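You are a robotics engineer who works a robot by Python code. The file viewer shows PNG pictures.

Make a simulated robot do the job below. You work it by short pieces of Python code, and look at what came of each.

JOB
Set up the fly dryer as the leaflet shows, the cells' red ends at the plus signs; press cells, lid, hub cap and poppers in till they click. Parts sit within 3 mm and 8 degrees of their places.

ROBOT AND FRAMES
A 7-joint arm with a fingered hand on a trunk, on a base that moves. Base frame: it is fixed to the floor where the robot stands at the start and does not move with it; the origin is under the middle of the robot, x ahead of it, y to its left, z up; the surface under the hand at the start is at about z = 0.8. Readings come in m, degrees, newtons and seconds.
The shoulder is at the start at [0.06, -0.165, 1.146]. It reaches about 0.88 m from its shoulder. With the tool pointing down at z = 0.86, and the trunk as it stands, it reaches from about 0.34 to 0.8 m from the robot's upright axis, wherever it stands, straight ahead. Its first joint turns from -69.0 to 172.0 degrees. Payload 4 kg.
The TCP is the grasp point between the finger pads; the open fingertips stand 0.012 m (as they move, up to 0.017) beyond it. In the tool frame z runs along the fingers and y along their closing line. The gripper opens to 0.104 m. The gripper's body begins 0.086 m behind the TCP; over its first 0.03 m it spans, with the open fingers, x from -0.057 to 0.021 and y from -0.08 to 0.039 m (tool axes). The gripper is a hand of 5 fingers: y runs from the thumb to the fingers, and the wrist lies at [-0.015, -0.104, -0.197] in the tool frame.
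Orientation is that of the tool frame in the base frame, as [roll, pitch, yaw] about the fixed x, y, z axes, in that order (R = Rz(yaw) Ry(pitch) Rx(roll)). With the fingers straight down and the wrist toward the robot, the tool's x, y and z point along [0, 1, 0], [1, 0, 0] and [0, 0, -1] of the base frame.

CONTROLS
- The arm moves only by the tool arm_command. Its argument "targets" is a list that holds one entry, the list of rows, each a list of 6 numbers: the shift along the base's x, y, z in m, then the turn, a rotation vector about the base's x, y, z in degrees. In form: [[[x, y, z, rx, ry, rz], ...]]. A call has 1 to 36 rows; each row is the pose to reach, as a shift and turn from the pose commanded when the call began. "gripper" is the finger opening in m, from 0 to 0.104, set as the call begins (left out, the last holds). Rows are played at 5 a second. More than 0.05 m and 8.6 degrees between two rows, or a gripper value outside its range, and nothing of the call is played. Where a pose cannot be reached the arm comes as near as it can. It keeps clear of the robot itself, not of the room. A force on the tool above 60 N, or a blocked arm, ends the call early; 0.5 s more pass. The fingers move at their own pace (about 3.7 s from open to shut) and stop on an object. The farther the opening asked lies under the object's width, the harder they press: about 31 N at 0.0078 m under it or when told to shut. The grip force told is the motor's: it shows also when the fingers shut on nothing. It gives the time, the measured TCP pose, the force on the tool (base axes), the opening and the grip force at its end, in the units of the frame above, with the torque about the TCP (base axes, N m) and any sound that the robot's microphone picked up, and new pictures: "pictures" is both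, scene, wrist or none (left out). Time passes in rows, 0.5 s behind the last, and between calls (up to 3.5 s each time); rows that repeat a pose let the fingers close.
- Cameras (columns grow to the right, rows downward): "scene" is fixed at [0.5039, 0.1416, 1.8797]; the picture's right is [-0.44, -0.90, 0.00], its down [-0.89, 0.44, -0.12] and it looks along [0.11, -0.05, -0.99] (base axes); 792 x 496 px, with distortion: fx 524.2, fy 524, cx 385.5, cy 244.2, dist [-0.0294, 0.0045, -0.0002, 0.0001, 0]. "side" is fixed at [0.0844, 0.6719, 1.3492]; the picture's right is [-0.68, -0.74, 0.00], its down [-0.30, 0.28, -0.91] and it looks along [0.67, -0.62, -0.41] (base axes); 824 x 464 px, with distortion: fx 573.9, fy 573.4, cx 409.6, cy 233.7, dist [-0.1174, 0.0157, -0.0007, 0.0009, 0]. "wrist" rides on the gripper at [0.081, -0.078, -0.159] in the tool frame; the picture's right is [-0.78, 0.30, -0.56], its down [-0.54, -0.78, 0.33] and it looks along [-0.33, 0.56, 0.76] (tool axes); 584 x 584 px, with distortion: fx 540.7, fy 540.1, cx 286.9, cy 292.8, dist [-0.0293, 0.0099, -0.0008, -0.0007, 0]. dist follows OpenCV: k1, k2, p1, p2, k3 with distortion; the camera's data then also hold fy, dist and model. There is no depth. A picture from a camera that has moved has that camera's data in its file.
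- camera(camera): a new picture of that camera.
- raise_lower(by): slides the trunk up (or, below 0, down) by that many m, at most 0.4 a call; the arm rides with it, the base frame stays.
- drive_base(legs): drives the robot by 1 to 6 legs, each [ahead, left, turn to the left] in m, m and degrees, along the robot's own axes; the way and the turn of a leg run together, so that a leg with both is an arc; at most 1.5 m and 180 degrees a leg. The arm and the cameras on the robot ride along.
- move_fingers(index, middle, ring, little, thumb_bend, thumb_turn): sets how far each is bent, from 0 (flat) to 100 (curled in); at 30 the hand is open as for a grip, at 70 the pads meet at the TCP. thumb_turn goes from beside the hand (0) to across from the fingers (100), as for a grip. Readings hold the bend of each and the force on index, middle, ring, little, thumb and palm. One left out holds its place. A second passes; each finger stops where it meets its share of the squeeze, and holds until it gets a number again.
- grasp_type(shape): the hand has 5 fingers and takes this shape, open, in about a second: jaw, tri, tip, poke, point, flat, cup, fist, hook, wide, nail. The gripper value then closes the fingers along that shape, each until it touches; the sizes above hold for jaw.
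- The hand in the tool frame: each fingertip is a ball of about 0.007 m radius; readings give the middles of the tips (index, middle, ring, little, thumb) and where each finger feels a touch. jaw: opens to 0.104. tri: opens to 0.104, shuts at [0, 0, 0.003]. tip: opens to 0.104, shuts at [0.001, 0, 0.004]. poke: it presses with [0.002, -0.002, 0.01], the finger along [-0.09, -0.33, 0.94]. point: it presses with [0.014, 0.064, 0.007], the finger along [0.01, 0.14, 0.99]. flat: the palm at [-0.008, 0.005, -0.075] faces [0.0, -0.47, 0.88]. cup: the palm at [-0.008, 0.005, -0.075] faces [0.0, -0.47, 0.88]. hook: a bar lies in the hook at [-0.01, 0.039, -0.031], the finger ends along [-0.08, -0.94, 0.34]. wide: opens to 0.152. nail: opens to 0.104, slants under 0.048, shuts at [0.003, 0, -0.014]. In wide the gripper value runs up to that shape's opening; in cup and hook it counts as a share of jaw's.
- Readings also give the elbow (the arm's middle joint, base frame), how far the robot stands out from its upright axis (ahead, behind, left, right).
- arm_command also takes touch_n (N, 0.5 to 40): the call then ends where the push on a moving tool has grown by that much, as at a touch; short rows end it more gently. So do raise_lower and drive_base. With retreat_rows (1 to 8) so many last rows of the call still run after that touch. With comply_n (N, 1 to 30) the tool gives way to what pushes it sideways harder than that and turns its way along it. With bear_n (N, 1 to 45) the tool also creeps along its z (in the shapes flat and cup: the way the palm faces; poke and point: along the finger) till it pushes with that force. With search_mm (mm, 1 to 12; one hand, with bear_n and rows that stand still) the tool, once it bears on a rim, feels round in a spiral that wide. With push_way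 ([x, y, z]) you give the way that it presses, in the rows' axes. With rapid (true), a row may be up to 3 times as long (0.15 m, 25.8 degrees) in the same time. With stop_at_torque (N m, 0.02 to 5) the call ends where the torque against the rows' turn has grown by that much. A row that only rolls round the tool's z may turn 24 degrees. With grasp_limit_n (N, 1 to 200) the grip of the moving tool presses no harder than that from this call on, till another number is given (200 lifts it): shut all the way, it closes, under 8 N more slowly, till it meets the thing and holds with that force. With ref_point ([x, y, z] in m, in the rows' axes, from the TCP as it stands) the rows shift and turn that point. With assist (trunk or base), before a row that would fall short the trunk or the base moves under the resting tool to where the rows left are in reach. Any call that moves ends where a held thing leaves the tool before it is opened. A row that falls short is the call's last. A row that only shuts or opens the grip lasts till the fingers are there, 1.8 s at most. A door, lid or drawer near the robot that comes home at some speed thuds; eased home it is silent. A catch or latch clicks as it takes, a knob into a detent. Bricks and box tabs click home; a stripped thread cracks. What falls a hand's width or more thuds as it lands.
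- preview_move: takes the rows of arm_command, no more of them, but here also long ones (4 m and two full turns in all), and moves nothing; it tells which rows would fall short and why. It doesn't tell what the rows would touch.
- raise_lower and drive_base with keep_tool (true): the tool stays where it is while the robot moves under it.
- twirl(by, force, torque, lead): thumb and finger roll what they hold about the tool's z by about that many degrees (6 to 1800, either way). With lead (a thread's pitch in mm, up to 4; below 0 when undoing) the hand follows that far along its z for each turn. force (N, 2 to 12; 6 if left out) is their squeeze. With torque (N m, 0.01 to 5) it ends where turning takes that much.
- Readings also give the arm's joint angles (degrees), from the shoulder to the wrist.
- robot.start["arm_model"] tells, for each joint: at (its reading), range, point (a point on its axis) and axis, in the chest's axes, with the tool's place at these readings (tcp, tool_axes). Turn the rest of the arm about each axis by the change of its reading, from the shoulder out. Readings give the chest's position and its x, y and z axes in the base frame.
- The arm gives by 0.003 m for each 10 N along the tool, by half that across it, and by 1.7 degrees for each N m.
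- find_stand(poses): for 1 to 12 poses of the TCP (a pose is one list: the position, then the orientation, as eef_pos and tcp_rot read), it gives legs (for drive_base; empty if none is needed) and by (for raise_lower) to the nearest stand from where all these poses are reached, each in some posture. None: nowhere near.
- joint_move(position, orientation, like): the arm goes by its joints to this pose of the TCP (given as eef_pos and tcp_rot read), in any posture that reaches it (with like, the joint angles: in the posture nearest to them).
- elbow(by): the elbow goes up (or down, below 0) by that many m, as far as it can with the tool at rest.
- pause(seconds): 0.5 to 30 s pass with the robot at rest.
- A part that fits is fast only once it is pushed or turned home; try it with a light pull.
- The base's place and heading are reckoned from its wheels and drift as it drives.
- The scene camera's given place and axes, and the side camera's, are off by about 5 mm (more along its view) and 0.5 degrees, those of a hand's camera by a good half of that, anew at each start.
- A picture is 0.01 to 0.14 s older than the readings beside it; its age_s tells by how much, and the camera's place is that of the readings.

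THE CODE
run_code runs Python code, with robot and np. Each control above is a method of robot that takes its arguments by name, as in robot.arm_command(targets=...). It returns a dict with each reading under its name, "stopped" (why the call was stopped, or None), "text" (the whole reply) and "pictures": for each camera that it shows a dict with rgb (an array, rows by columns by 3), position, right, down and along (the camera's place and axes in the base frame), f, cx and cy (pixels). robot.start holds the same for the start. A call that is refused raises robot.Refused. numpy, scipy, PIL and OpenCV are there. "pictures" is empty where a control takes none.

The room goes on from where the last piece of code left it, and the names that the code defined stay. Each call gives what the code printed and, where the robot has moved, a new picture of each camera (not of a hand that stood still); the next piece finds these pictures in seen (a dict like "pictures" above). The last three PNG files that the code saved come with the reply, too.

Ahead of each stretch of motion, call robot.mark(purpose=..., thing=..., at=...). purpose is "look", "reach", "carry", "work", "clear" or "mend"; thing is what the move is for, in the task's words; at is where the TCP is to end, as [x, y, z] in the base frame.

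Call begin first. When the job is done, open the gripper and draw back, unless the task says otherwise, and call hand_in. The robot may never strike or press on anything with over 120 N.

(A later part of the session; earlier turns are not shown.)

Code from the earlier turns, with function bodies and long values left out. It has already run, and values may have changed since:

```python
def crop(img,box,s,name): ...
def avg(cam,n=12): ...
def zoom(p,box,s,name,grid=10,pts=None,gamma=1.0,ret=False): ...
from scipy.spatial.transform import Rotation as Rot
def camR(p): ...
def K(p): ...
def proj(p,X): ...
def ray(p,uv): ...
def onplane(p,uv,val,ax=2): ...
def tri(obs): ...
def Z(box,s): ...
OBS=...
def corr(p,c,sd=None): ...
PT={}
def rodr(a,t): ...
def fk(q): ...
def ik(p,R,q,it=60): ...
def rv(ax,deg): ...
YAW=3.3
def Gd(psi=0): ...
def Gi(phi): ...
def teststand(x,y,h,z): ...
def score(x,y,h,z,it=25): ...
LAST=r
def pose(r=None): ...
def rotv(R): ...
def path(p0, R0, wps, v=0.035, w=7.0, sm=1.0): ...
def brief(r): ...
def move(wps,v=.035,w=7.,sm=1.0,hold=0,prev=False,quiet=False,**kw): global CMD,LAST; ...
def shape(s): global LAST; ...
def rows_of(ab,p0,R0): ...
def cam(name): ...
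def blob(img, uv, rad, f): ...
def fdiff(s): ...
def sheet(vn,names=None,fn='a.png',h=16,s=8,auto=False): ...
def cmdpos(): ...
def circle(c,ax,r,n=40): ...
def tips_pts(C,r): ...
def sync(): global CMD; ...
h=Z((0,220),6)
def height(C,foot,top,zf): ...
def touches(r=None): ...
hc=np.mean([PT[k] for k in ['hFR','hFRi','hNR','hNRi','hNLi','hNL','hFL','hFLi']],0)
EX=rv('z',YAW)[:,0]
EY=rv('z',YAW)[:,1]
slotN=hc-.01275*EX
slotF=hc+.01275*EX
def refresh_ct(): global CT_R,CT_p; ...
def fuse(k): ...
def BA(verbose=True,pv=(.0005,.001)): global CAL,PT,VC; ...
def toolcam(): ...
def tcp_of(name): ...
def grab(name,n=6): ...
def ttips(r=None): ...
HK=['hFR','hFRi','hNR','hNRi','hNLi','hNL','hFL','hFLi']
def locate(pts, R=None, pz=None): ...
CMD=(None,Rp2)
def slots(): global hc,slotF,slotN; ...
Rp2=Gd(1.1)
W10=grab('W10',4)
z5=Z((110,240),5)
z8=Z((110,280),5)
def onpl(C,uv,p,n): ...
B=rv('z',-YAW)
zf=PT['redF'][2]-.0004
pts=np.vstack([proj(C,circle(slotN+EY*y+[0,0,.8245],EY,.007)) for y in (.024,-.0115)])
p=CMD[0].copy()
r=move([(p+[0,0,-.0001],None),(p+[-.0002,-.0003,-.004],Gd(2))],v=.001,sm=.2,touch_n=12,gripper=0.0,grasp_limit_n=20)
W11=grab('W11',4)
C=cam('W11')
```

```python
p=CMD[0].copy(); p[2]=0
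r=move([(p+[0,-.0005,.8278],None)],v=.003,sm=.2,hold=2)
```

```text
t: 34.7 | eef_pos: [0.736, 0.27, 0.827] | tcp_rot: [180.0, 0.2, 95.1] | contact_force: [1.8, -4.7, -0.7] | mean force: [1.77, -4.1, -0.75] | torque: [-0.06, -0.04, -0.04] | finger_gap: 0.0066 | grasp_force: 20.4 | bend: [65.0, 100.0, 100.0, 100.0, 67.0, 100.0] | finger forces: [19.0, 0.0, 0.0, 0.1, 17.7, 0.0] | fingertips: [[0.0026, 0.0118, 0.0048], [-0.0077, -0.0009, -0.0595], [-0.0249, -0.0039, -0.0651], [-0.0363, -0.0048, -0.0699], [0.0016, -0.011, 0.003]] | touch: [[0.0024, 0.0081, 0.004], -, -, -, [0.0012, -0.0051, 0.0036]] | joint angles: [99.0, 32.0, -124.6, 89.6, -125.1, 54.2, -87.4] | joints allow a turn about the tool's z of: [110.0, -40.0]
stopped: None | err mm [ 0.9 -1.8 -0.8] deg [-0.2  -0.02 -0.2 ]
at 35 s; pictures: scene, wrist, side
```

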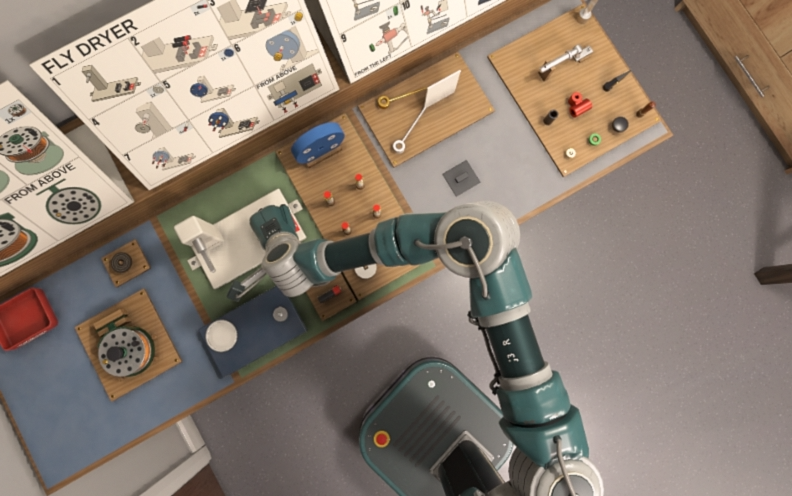

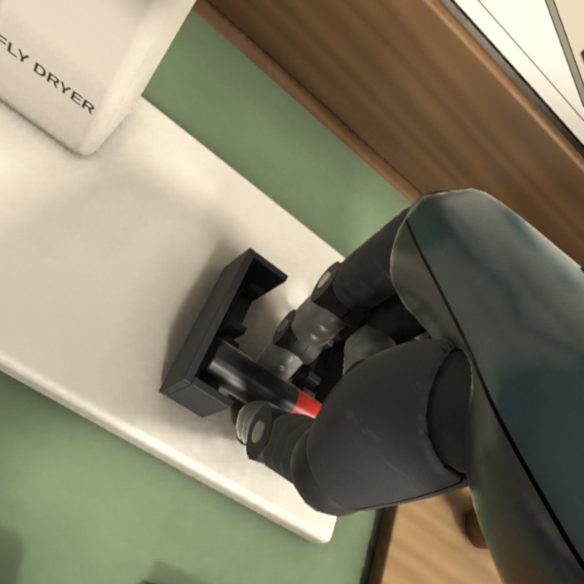

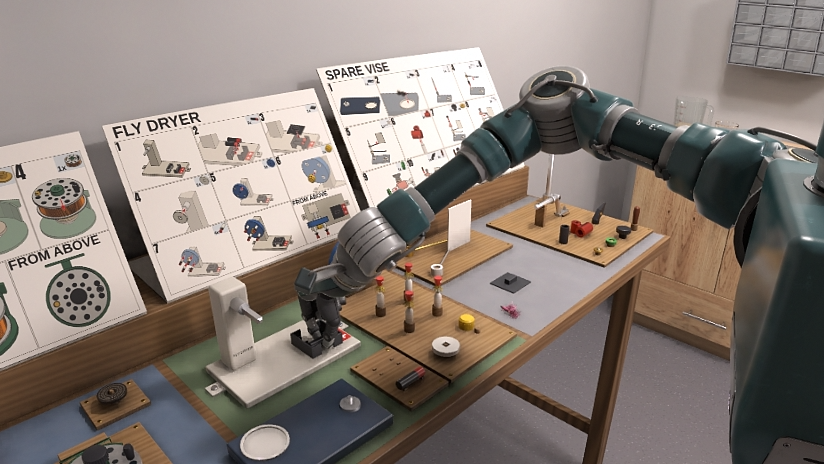

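```python
r=move([(CMD[0]+[0,0,.0016],None)],v=.003,sm=.1,hold=2)
if r['mean force'][2]<-1.8:
    robot.mark(purpose='clear',thing='first cell',at=list(CMD[0]+[0,0,.03]))
    move([(CMD[0]+[0,0,-.001],None)],sm=.1,hold=1,gripper=.022)
    c2=(PT['cn_red']+PT['cn_blk'])/2; print(c2); c2[2]=0; Rg=Gd(0)@rv('x',-2); pg=c2+.0005*EX
    robot.mark(purpose='reach',thing='second cell',at=[pg[0],pg[1],.819])
    p=CMD[0].copy(); p[2]=0
    move([(p+[0,0,.862],None,.015),(pg+[.01,.003,.858],Rg),(pg+[0,0,.838],None,.012)],sm=.7)
    W12=grab('W12',4); C=cam('W12')
    zoom(W12,(140,300,380,520),5,'a.png',grid=20,gamma=.7,pts=np.vstack([proj(C,circle(PT['cn_blk'],EY,.007)),ttips()]))
    zoom(W12,(170,0,400,160),6,'b.png',grid=20,gamma=.6)
    add=sheet('W12',names=['c1','c2','c3','c4'],fn='c.png')
```

```text
t: 35.4 | eef_pos: [0.7358, 0.2698, 0.8273] | tcp_rot: [-179.9, 0.2, 95.1] | contact_force: [2.8, -2.0, -3.2] | mean force: [2.55, -3.13, -3.83] | torque: [-0.05, -0.01, -0.01] | finger_gap: 0.0065 | grasp_force: 19.7 | bend: [65.0, 100.0, 100.0, 100.0, 67.0, 100.0] | finger forces: [19.0, 0.0, 0.0, 0.0, 16.8, 0.0] | fingertips: [[0.0026, 0.0118, 0.0048], [-0.0077, -0.0009, -0.0595], [-0.0249, -0.0039, -0.0651], [-0.0363, -0.0048, -0.0699], [0.0016, -0.011, 0.003]] | touch: [[0.0016, 0.0079, 0.0038], -, -, -, [0.0007, -0.0051, 0.0026]] | joint angles: [99.1, 32.1, -124.6, 89.8, -125.1, 54.3, -87.4] | joints allow a turn about the tool's z of: [110.0, -40.0]
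stopped: None | err mm [ 0.7 -2.  -2.1] deg [-0.21  0.08 -0.2 ]
t: 37.0 | eef_pos: [0.7349, 0.2713, 0.8285] | tcp_rot: [179.9, 0.0, 95.4] | contact_force: [0.4, 0.8, -0.2] | torque: [-0.01, 0.0, 0.0] | finger_gap: 0.0243 | grasp_force: 0.0 | bend: [61.0, 95.0, 96.0, 97.0, 61.0, 100.0] | finger forces: [0.1, 0.0, 0.1, 0.1, 0.1, 0.0] | fingertips: [[0.0014, 0.0182, 0.0038], [-0.0082, -0.0051, -0.0484], [-0.025, -0.0059, -0.0588], [-0.0368, -0.0072, -0.063], [0.0005, -0.019, 0.0034]] | joint angles: [99.0, 32.2, -124.5, 89.8, -125.1, 53.9, -87.6] | joints allow a turn about the tool's z of: [110.0, -40.0]
stopped: None | err mm [-0.2 -0.5  0.1] deg [ 0.01 -0.1   0.1 ]
[0.5806 0.2254 0.8164]
t: 40.0 | eef_pos: [0.5807, 0.2247, 0.8386] | tcp_rot: [178.0, 0.0, 93.6] | contact_force: [0.0, -0.4, -0.4] | torque: [0.02, 0.0, 0.01] | finger_gap: 0.0243 | grasp_force: 0.0 | bend: [61.0, 93.0, 95.0, 96.0, 61.0, 100.0] | finger forces: [0.0, 0.0, 0.0, 0.0, 0.0, 0.0] | fingertips: [[0.0014, 0.0182, 0.0038], [-0.0082, -0.0036, -0.0463], [-0.0253, -0.0074, -0.0557], [-0.0358, -0.008, -0.0622], [0.0005, -0.019, 0.0034]] | joint angles: [102.6, 41.4, -127.5, 125.2, -139.8, 73.7, -64.0] | joints allow a turn about the tool's z of: [280.0, -60.0]
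stopped: None | err mm [-0.4 -0.7  0.6] deg [ 0.  -0.   0.3]
at 40 s; pictures: scene, wrist, side, a.png, b.png, c.png
```

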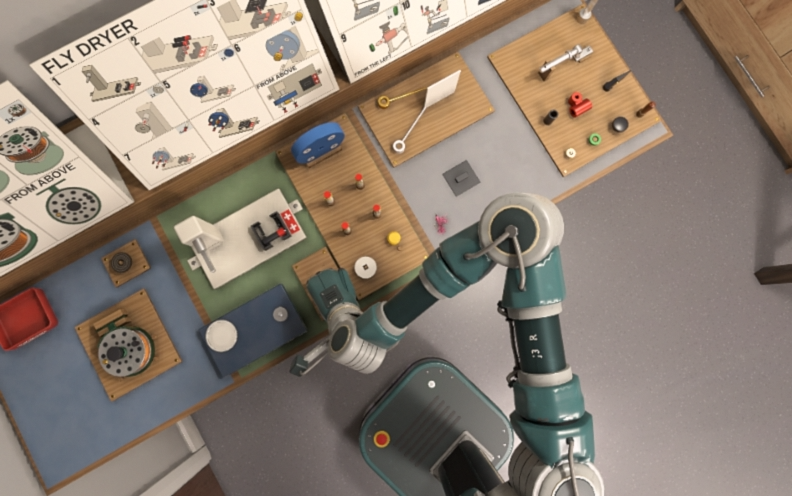

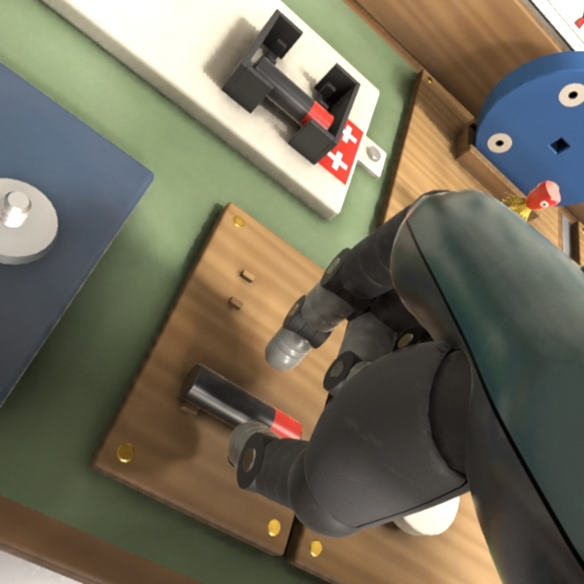

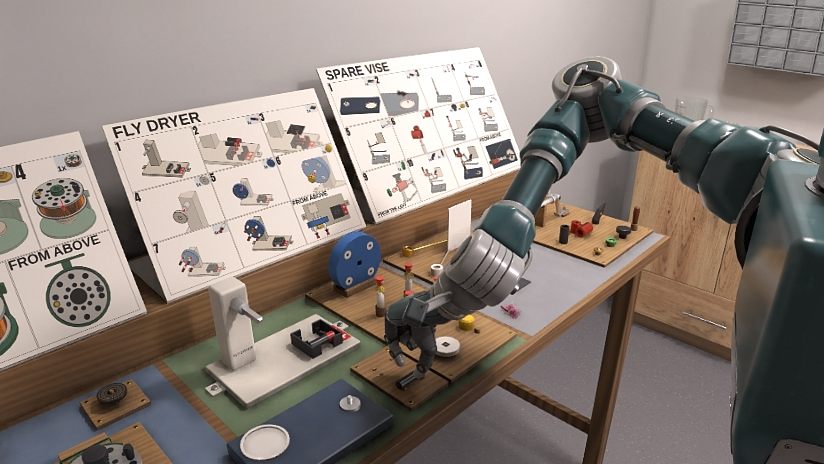

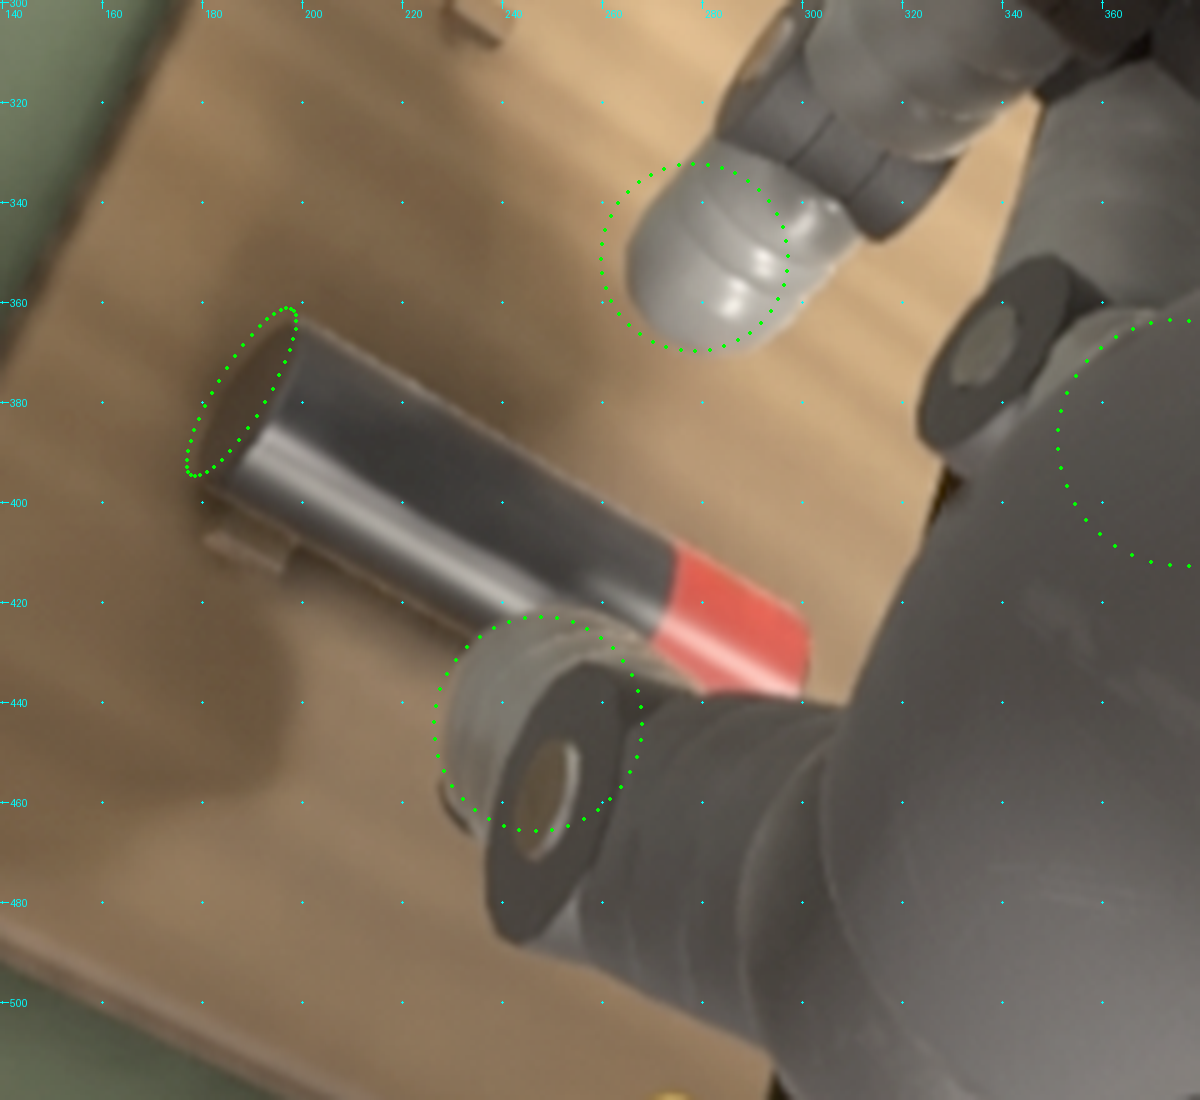

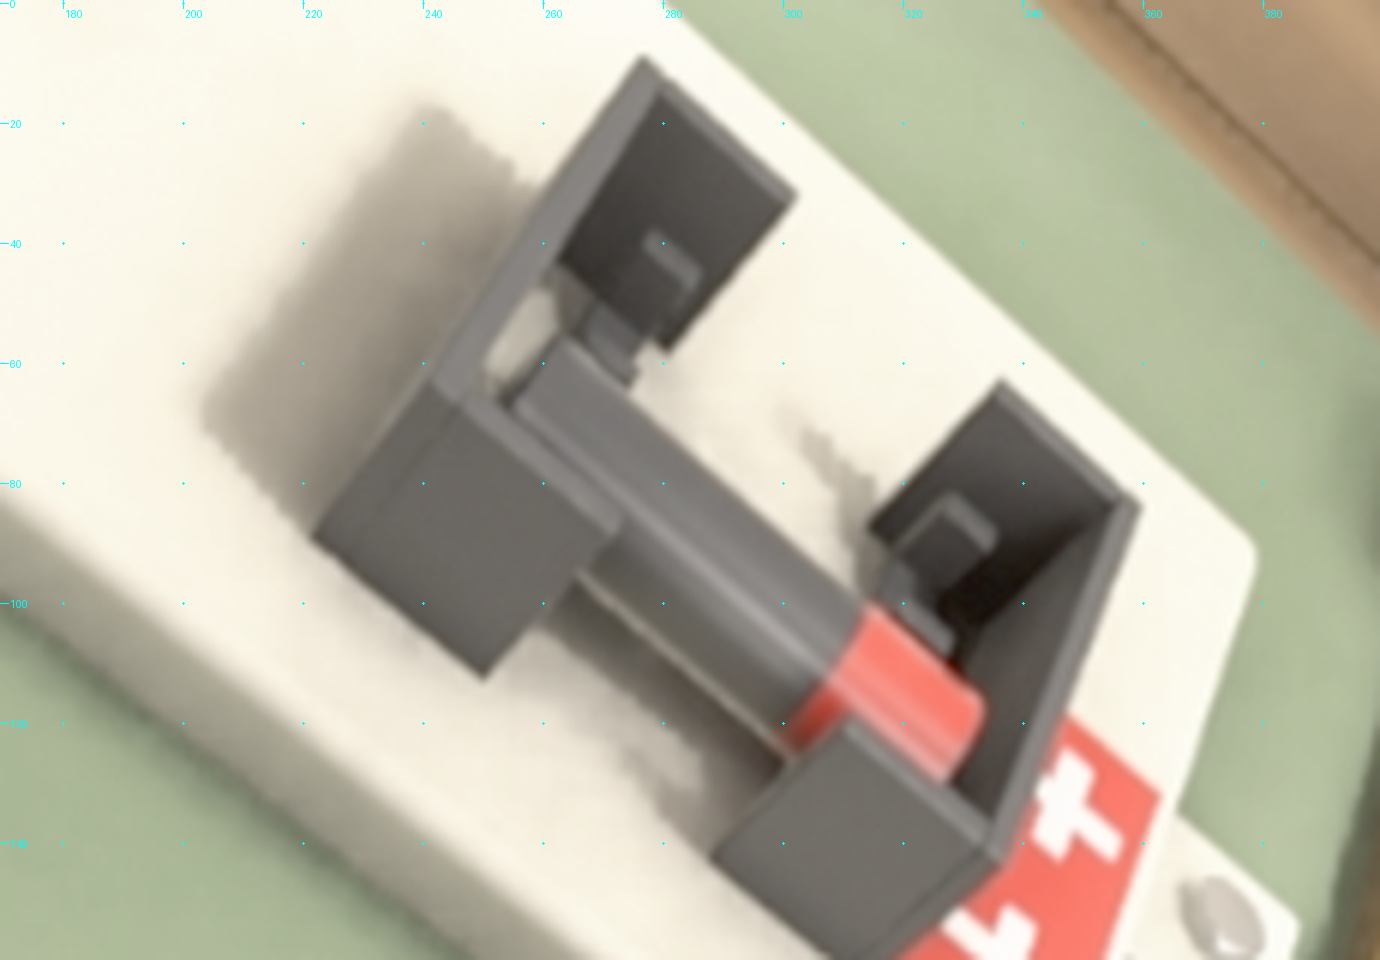

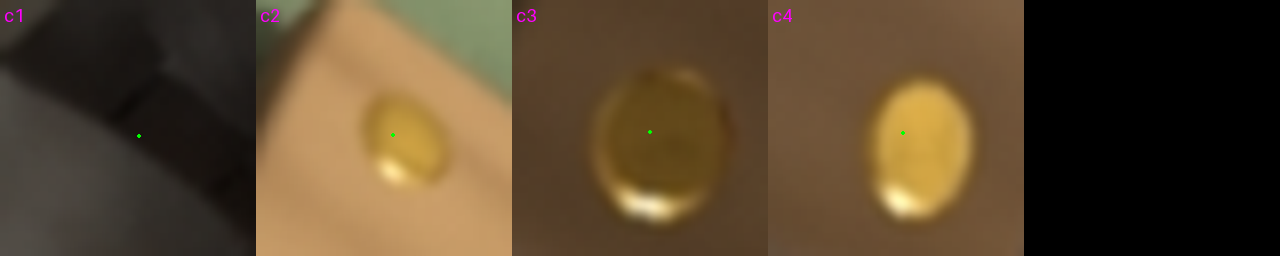

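```python
add(c2=(405,140),c3=(663,145),c4=(922,148))
z6=Z((170,0),6)
for k,u in {'hFL':(643,54),'hFLi':(800,191),'hFRi':(1001,378),'hFR':(1143,504),'hNR':(1001,864),'hNRi':(842,729),'hNLi':(613,537),'hNL':(431,381),'redF':(1163,795),'plusF':(1068,807)}.items(): OBS[k]['W12']=z6(*u)
OBS['cn_blk']['W12']=Z((140,300),5)(250,401)
BA(verbose=['cn_blk','cn_red','c3']); slots(); TC=toolcam()
pt=tcp_of('W12')[0]; c2=PT['cn_blk']-.024*EY; dl=c2+.0004*EX-.0004*EY-pt; dl[2]=0; print(dl)
p=CMD[0]+dl; p[2]=0
move([(p+[0,0,.824],None),(p+[0,0,.8188],None,.003)],v=.008,sm=.4)
move([(CMD[0],None)],sm=.1,hold=2,gripper=0.0,grasp_limit_n=8)
T=touches()
if T[0] is not None and T[4] is not None and LAST['finger_gap']>.006:
    robot.mark(purpose='carry',thing='second cell',at=[slotF[0],slotF[1],.829])
    move([(p+[0,0,.836],None)],v=.008,sm=.5)
    T=touches(); ft=np.array(LAST['fingertips']); zt=(T[0][2]+T[4][2])/2; print('touch z',zt)
    if zt<.0043:
        Rp=Gd(0)@rv('x',8); pF=slotF-Rp@[.0,-.0003,.004]; pF[2]=0
        move([(p+[.03,.01,.855],None),(pF+[0,0,.853],Rp)],sm=.7)
W13=grab('W13',4); C=cam('W13')
zoom(W13,(110,280,400,540),5,'b.png',grid=20,gamma=.55,pts=proj(C,[PT[k] for k in HK]))
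Dn=avg('side',6); zoom(Dn,(270,290,350,365),14,'c.png',grid=0,gamma=.55)
```

```text
cost 59.8 n 258 W [ 2.3771 -1.0587  2.7814] [-0.1647 -0.28   -0.118 ]
{'W0': [0.1, -0.0, -0.1], 'W1': [0.2, -0.0, 0.2], 'W2': [-0.4, 0.1, -0.4], 'W3': [-0.3, -0.0, -0.4], 'W4': [0.2, -0.2, 0.5], 'W5': [0.4, 0.0, 0.0], 'W8': [0.5, 0.3, -0.0], 'W10': [-0.1, 0.0, -0.1], 'W12': [-0.4, -0.2, 0.3]}
c3 [0.5469 0.2549 0.8085] [0.4 0.4 0.6] {'S': [0.1, 0.0], 'D': [-0.1, 0.1], 'W12': [0.0, 0.0]}
cn_red [0.5821 0.2015 0.8171] [0.6 0.4 1.2] {'W3': [0.1, -0.4], 'W2': [-0.4, -0.2]}
cn_blk [0.579  0.2489 0.8156] [0.4 0.4 0.8] {'W3': [-0.2, -0.6], 'D': [-0.4, 0.1], 'W12': [-0.0, -0.1]}
holder [0.7482 0.275  0.8335]
[-0.0004 -0.0017  0.    ]
t: 41.5 | eef_pos: [0.5816, 0.2239, 0.8215] | tcp_rot: [178.0, 0.0, 93.7] | contact_force: [-0.4, 0.2, 5.2] | torque: [-0.03, 0.11, 0.02] | finger_gap: 0.0228 | grasp_force: 0.0 | bend: [61.0, 93.0, 95.0, 96.0, 62.0, 100.0] | finger forces: [0.0, 0.1, 0.1, 0.0, 5.2, 0.0] | fingertips: [[0.0014, 0.0182, 0.0038], [-0.0082, -0.0036, -0.0463], [-0.0253, -0.0074, -0.0557], [-0.0358, -0.008, -0.0622], [0.0005, -0.019, 0.0034]] | touch: [-, -, -, -, [0.0036, -0.0218, 0.0117]] | joint angles: [100.1, 41.0, -128.2, 124.0, -142.5, 73.0, -62.8] | joints allow a turn about the tool's z of: [280.0, -60.0]
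stopped: None | err mm [0.9 0.2 2.7] deg [ 0.  -0.   0.4]
t: 43.3 | eef_pos: [0.5817, 0.2239, 0.8213] | tcp_rot: [178.0, 0.0, 93.6] | contact_force: [-2.0, 0.9, 3.4] | mean force: [-1.41, -0.22, 4.93] | torque: [-0.01, 0.08, -0.05] | finger_gap: 0.0095 | grasp_force: 8.6 | bend: [67.0, 99.0, 100.0, 100.0, 67.0, 100.0] | finger forces: [7.3, 0.1, 0.0, 0.0, 11.3, 0.0] | fingertips: [[0.0007, 0.0117, 0.0042], [-0.008, -0.0035, -0.0563], [-0.0254, -0.0073, -0.0631], [-0.0358, -0.0072, -0.0697], [-0.0003, -0.0118, 0.0027]] | touch: [[0.0013, 0.007, 0.0039], -, -, -, [0.0014, -0.01, 0.0072]] | joint angles: [100.1, 41.0, -128.2, 124.0, -142.5, 73.0, -62.8] | joints allow a turn about the tool's z of: [280.0, -60.0]
stopped: None | err mm [1.  0.2 2.5] deg [ 0.  -0.   0.3]
t: 44.6 | eef_pos: [0.5816, 0.2236, 0.8354] | tcp_rot: [178.1, 0.1, 93.6] | contact_force: [0.0, 0.4, -0.4] | torque: [-0.01, 0.01, 0.0] | finger_gap: 0.0095 | grasp_force: 7.5 | bend: [67.0, 100.0, 100.0, 100.0, 67.0, 100.0] | finger forces: [7.5, 0.1, 0.1, 0.1, 7.6, 0.1] | fingertips: [[0.0007, 0.0117, 0.0042], [-0.0081, -0.0023, -0.0591], [-0.0243, -0.0043, -0.065], [-0.038, -0.0059, -0.0697], [-0.0003, -0.0118, 0.0027]] | touch: [[0.0016, 0.007, 0.0041], -, -, -, [0.0002, -0.0075, 0.0039]] | joint angles: [102.7, 41.4, -128.3, 125.2, -140.4, 73.2, -63.4] | joints allow a turn about the tool's z of: [280.0, -60.0]
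stopped: None | err mm [ 0.9 -0.1 -0.6] deg [-0.11  0.09  0.3 ]
touch z 0.004
t: 46.4 | eef_pos: [0.7636, 0.2758, 0.8527] | tcp_rot: [-172.0, 0.1, 93.4] | contact_force: [-0.7, 0.3, 0.7] | torque: [0.0, -0.03, 0.03] | finger_gap: 0.0096 | grasp_force: 7.6 | bend: [66.0, 100.0, 100.0, 100.0, 67.0, 100.0] | finger forces: [7.7, 0.0, 0.0, 0.0, 7.6, 0.0] | fingertips: [[0.0007, 0.0117, 0.0042], [-0.0081, -0.0023, -0.0591], [-0.0243, -0.0043, -0.065], [-0.038, -0.0059, -0.0697], [-0.0003, -0.0118, 0.0027]] | touch: [[0.0006, 0.007, 0.0041], -, -, -, [0.0002, -0.0062, 0.0042]] | joint angles: [99.5, 28.9, -121.1, 76.7, -105.6, 55.1, -105.4] | joints allow a turn about the tool's z of: [80.0, -40.0]
stopped: None | err mm [ 1.9  0.  -0.3] deg [-0.1  -0.01  0.1 ]
at 46 s; pictures: scene, wrist, side, b.png, c.png
```

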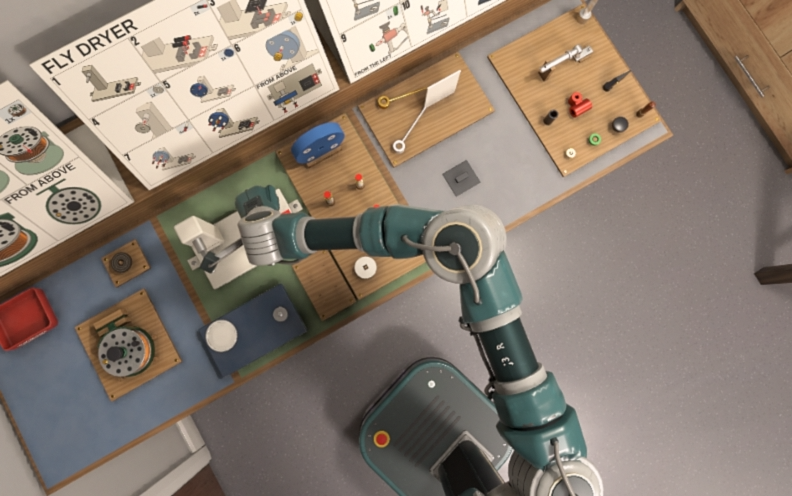

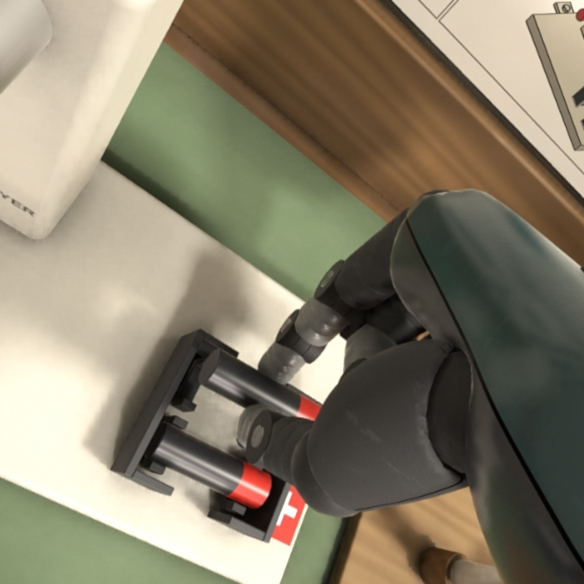

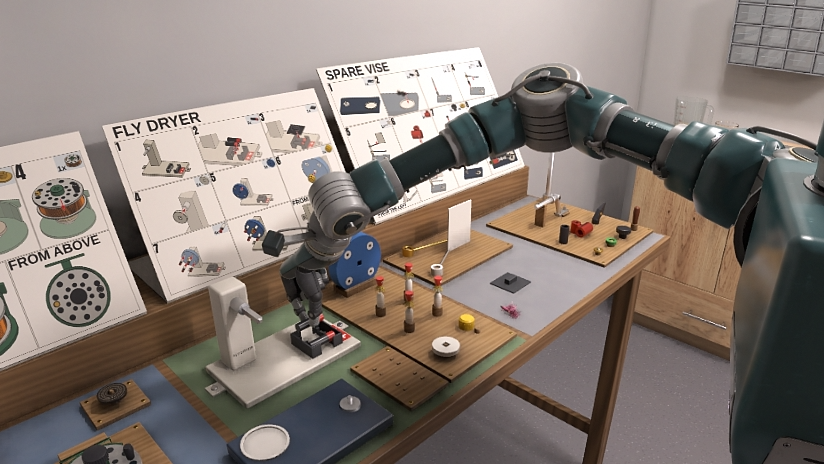

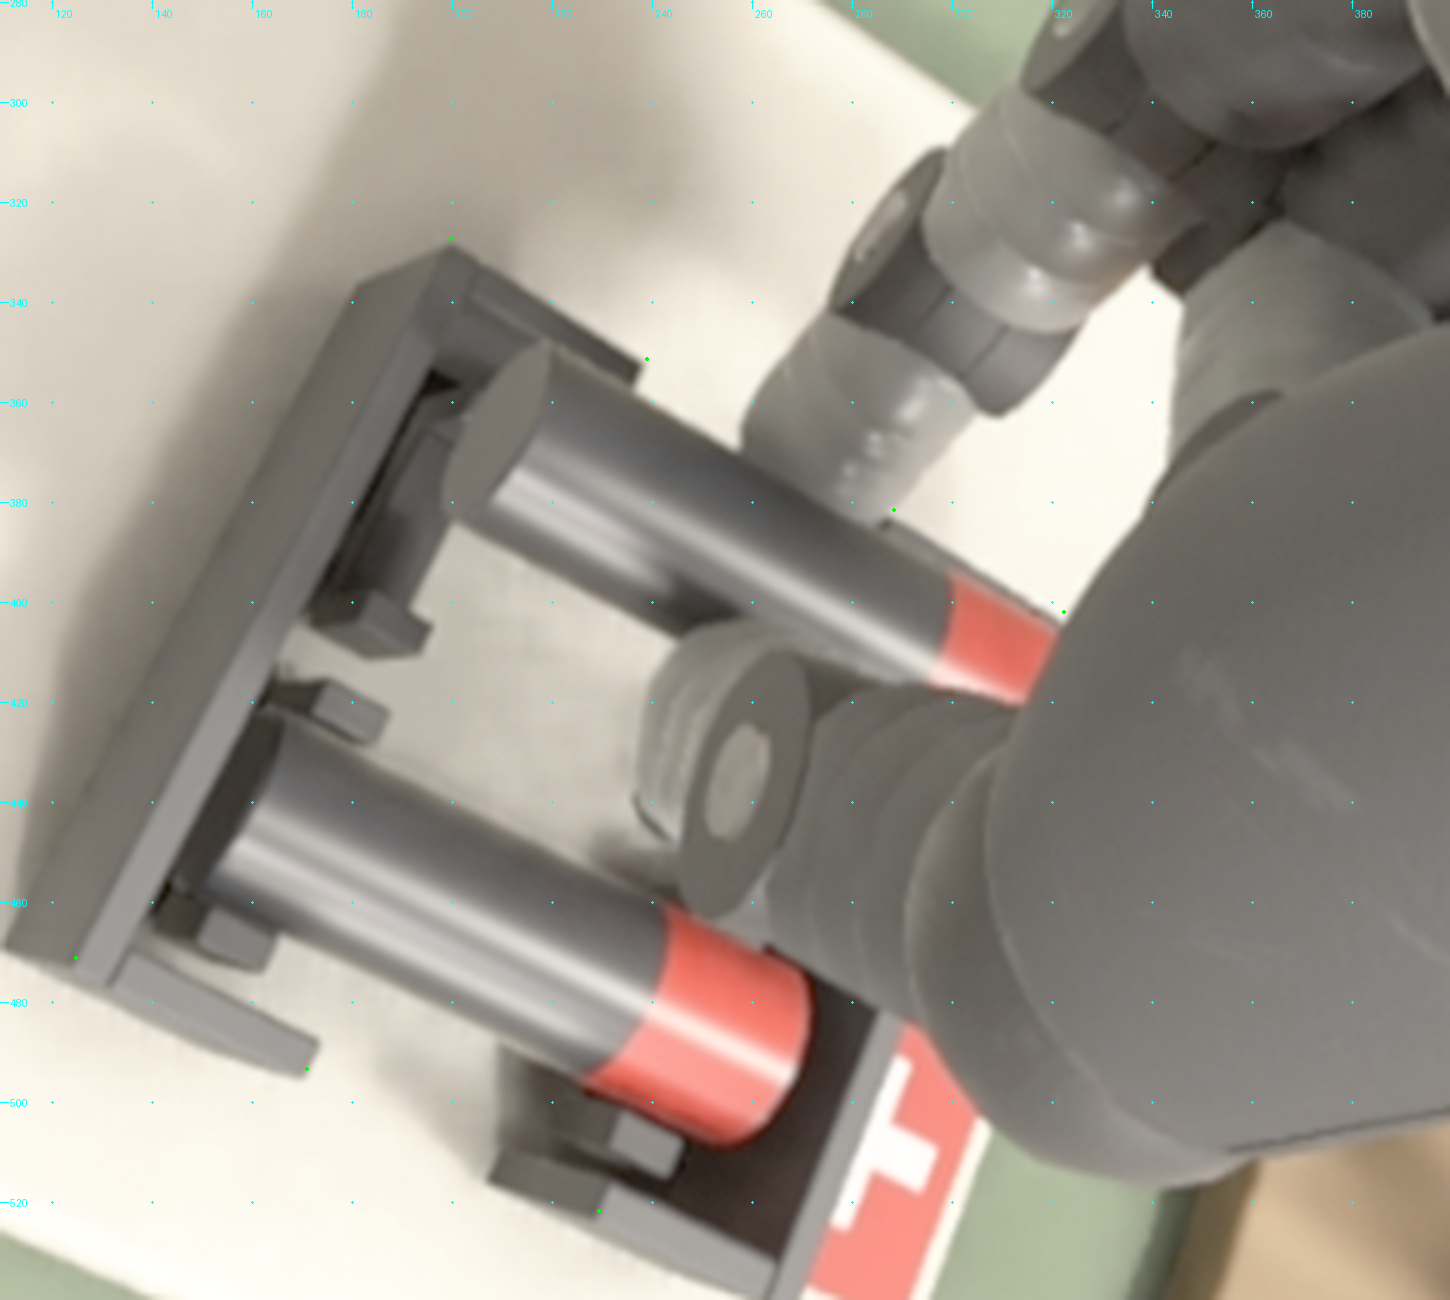

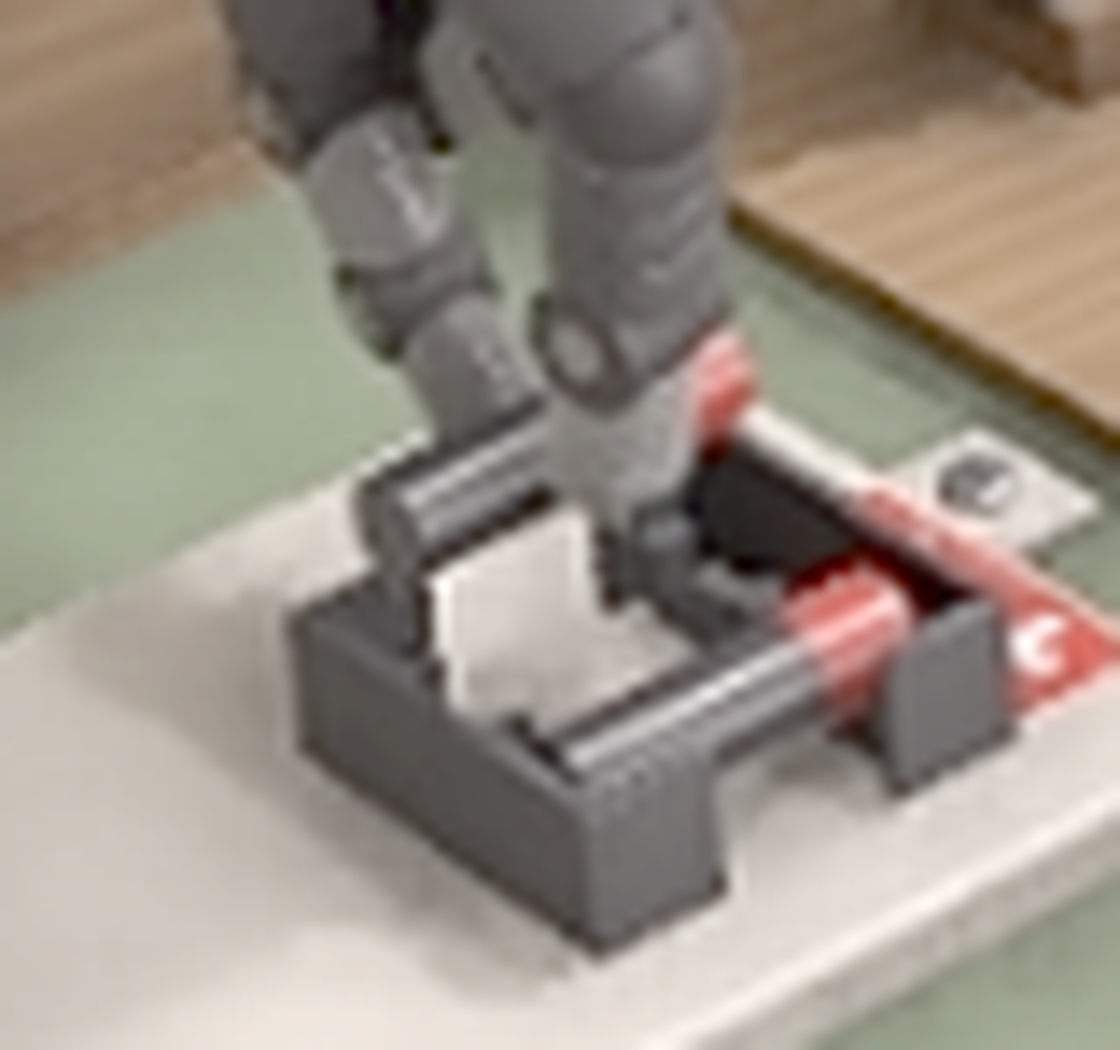

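```python
z5=Z((110,280),5); zd=Z((270,290),14)
for k,u in {'hFL':(450,243),'hFLi':(644,365),'hFRi':(889,517),'hNRi':(596,1219),'hNLi':(303,1079),'hNL':(72,967)}.items(): OBS[k]['W13']=z5(*u)
BA(verbose=[]); slots(); TC=toolcam(); C=VC['W13']; pt,Rt=tcp_of('W13'); print('tcp',pt,'cmd',CMD[0])
for u in [(226,803),(637,992),(757,1052)]: print('first',B@(onpl(C,z5(*u),slotN,EX)-slotN),B@(onplane(C,z5(*u),.8252)-slotN))
E,er=tri([(C,z5(498,429)),(VC['D'],zd(385,525))]); print(B@(E-slotF),er,Rt.T@(E-pt))
for zc in (.004,.005,.006):
    e=onplane(TC,z5(498,429),zc); m=onplane(TC,z5(900,657),zc); print(zc,e,m,np.degrees(np.arctan2(e[1]-m[1],e[0]-m[0])))
```

```text
cost 60.8 n 270 W [ 2.4379 -1.0584  2.8096] [-0.1536 -0.2836 -0.1299]
{'W0': [0.0, -0.0, -0.0], 'W1': [0.2, -0.0, 0.2], 'W2': [-0.4, 0.2, -0.4], 'W3': [-0.3, -0.0, -0.4], 'W4': [0.2, -0.2, 0.5], 'W5': [0.4, 0.1, 0.0], 'W8': [0.5, 0.4, -0.1], 'W10': [-0.1, 0.1, -0.2], 'W12': [-0.4, -0.2, 0.3], 'W13': [0.1, -0.3, 0.1]}
holder [0.7482 0.275  0.8335]
tcp [0.763  0.277  0.8525] cmd [0.7617 0.2758 0.853 ]
first [0.     0.0207 0.8154] [-0.0012  0.0235  0.8252]
first [-0.     -0.0109  0.8281] [ 0.0004 -0.0122  0.8252]
first [ 0.     -0.0216  0.8293] [ 0.0005 -0.0237  0.8252]
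[0.0004 0.0255 0.8498] [array([0.2, 0.2]), array([-0.1,  0. ])] [ 0.0243 -0.0015  0.0029]
0.004 [ 0.0241 -0.001   0.004 ] [-0.0111 -0.0003  0.004 ] -1.1637746644236822
0.005 [ 0.0237 -0.0005  0.005 ] [-0.0117  0.0002  0.005 ] -1.1637746644236742
0.006 [ 0.0234 -0.0001  0.006 ] [-0.0122  0.0007  0.006 ] -1.1637746644236884
at 46 s; pictures: none, as the robot has not moved
```

```python
def align(a,b):
    a=np.array(a,float)/np.linalg.norm(a); b=np.array(b,float)/np.linalg.norm(b); c=np.cross(a,b); n=np.linalg.norm(c)
    return np.eye(3) if n<1e-9 else Rot.from_rotvec(c/n*np.arctan2(n,a@b)).as_matrix()
d=np.array([35.7,-1.3,-1.2]); cc=np.array([.0002,-.0004,.0042])
Rp2=align(Rp@d,EY)@Rp; dl=slotF-Rp2@cc-pt; dl[2]=0; print(dl)
p=CMD[0]+dl; p[2]=0
move([(p+[0,0,.847],Rp2),(p+[0,0,.837],None,.004),(p+[0,0,.826],None,.0012)],v=.005,sm=.3,touch_n=6)
W14=grab('W14',4); C=cam('W14')
pts=np.vstack([proj(C,circle(slotF+EY*y+[0,0,.8252],EY,.007)) for y in (.0237,-.012)]+[proj(C,[PT[k] for k in HK])])
zoom(W14,(110,270,400,540),5,'b.png',grid=20,gamma=.55,pts=pts)
Dn=avg('side',6); zoom(Dn,(270,290,350,365),14,'c.png',grid=0,gamma=.55)
```

```text
[-0.0013 -0.0013  0.    ]
t: 49.3 | eef_pos: [0.7631, 0.2738, 0.8321] | tcp_rot: [-171.9, 2.1, 91.6] | contact_force: [0.7, -0.7, 2.4] | torque: [0.0, 0.01, -0.02] | finger_gap: 0.0085 | grasp_force: 8.7 | bend: [66.0, 100.0, 100.0, 100.0, 68.0, 100.0] | finger forces: [8.1, 0.0, 0.0, 0.0, 7.9, 0.0] | fingertips: [[0.0007, 0.0117, 0.0042], [-0.0081, -0.0023, -0.0591], [-0.0243, -0.0043, -0.065], [-0.038, -0.0059, -0.0697], [0.0012, -0.012, 0.0032]] | touch: [[0.0015, 0.0064, 0.0052], -, -, -, [0.0007, -0.0063, 0.004]] | joint angles: [97.7, 27.0, -122.1, 75.1, -107.2, 56.1, -102.7] | joints allow a turn about the tool's z of: [70.0, -40.0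] | stopped in row 12: the force on the tool changed by as much as was asked; the commanded pose now lies on the row's line, as far along as the tool got
stopped: stopped in row 12: the force on the tool changed by as much as was asked; the commanded pose now lies on the row's line, as far along as the tool got | err mm [ 2.7 -0.7  6.1] deg [0.09 0.14 0.09]
at 49 s; pictures: scene, wrist, side, b.png, c.png
```

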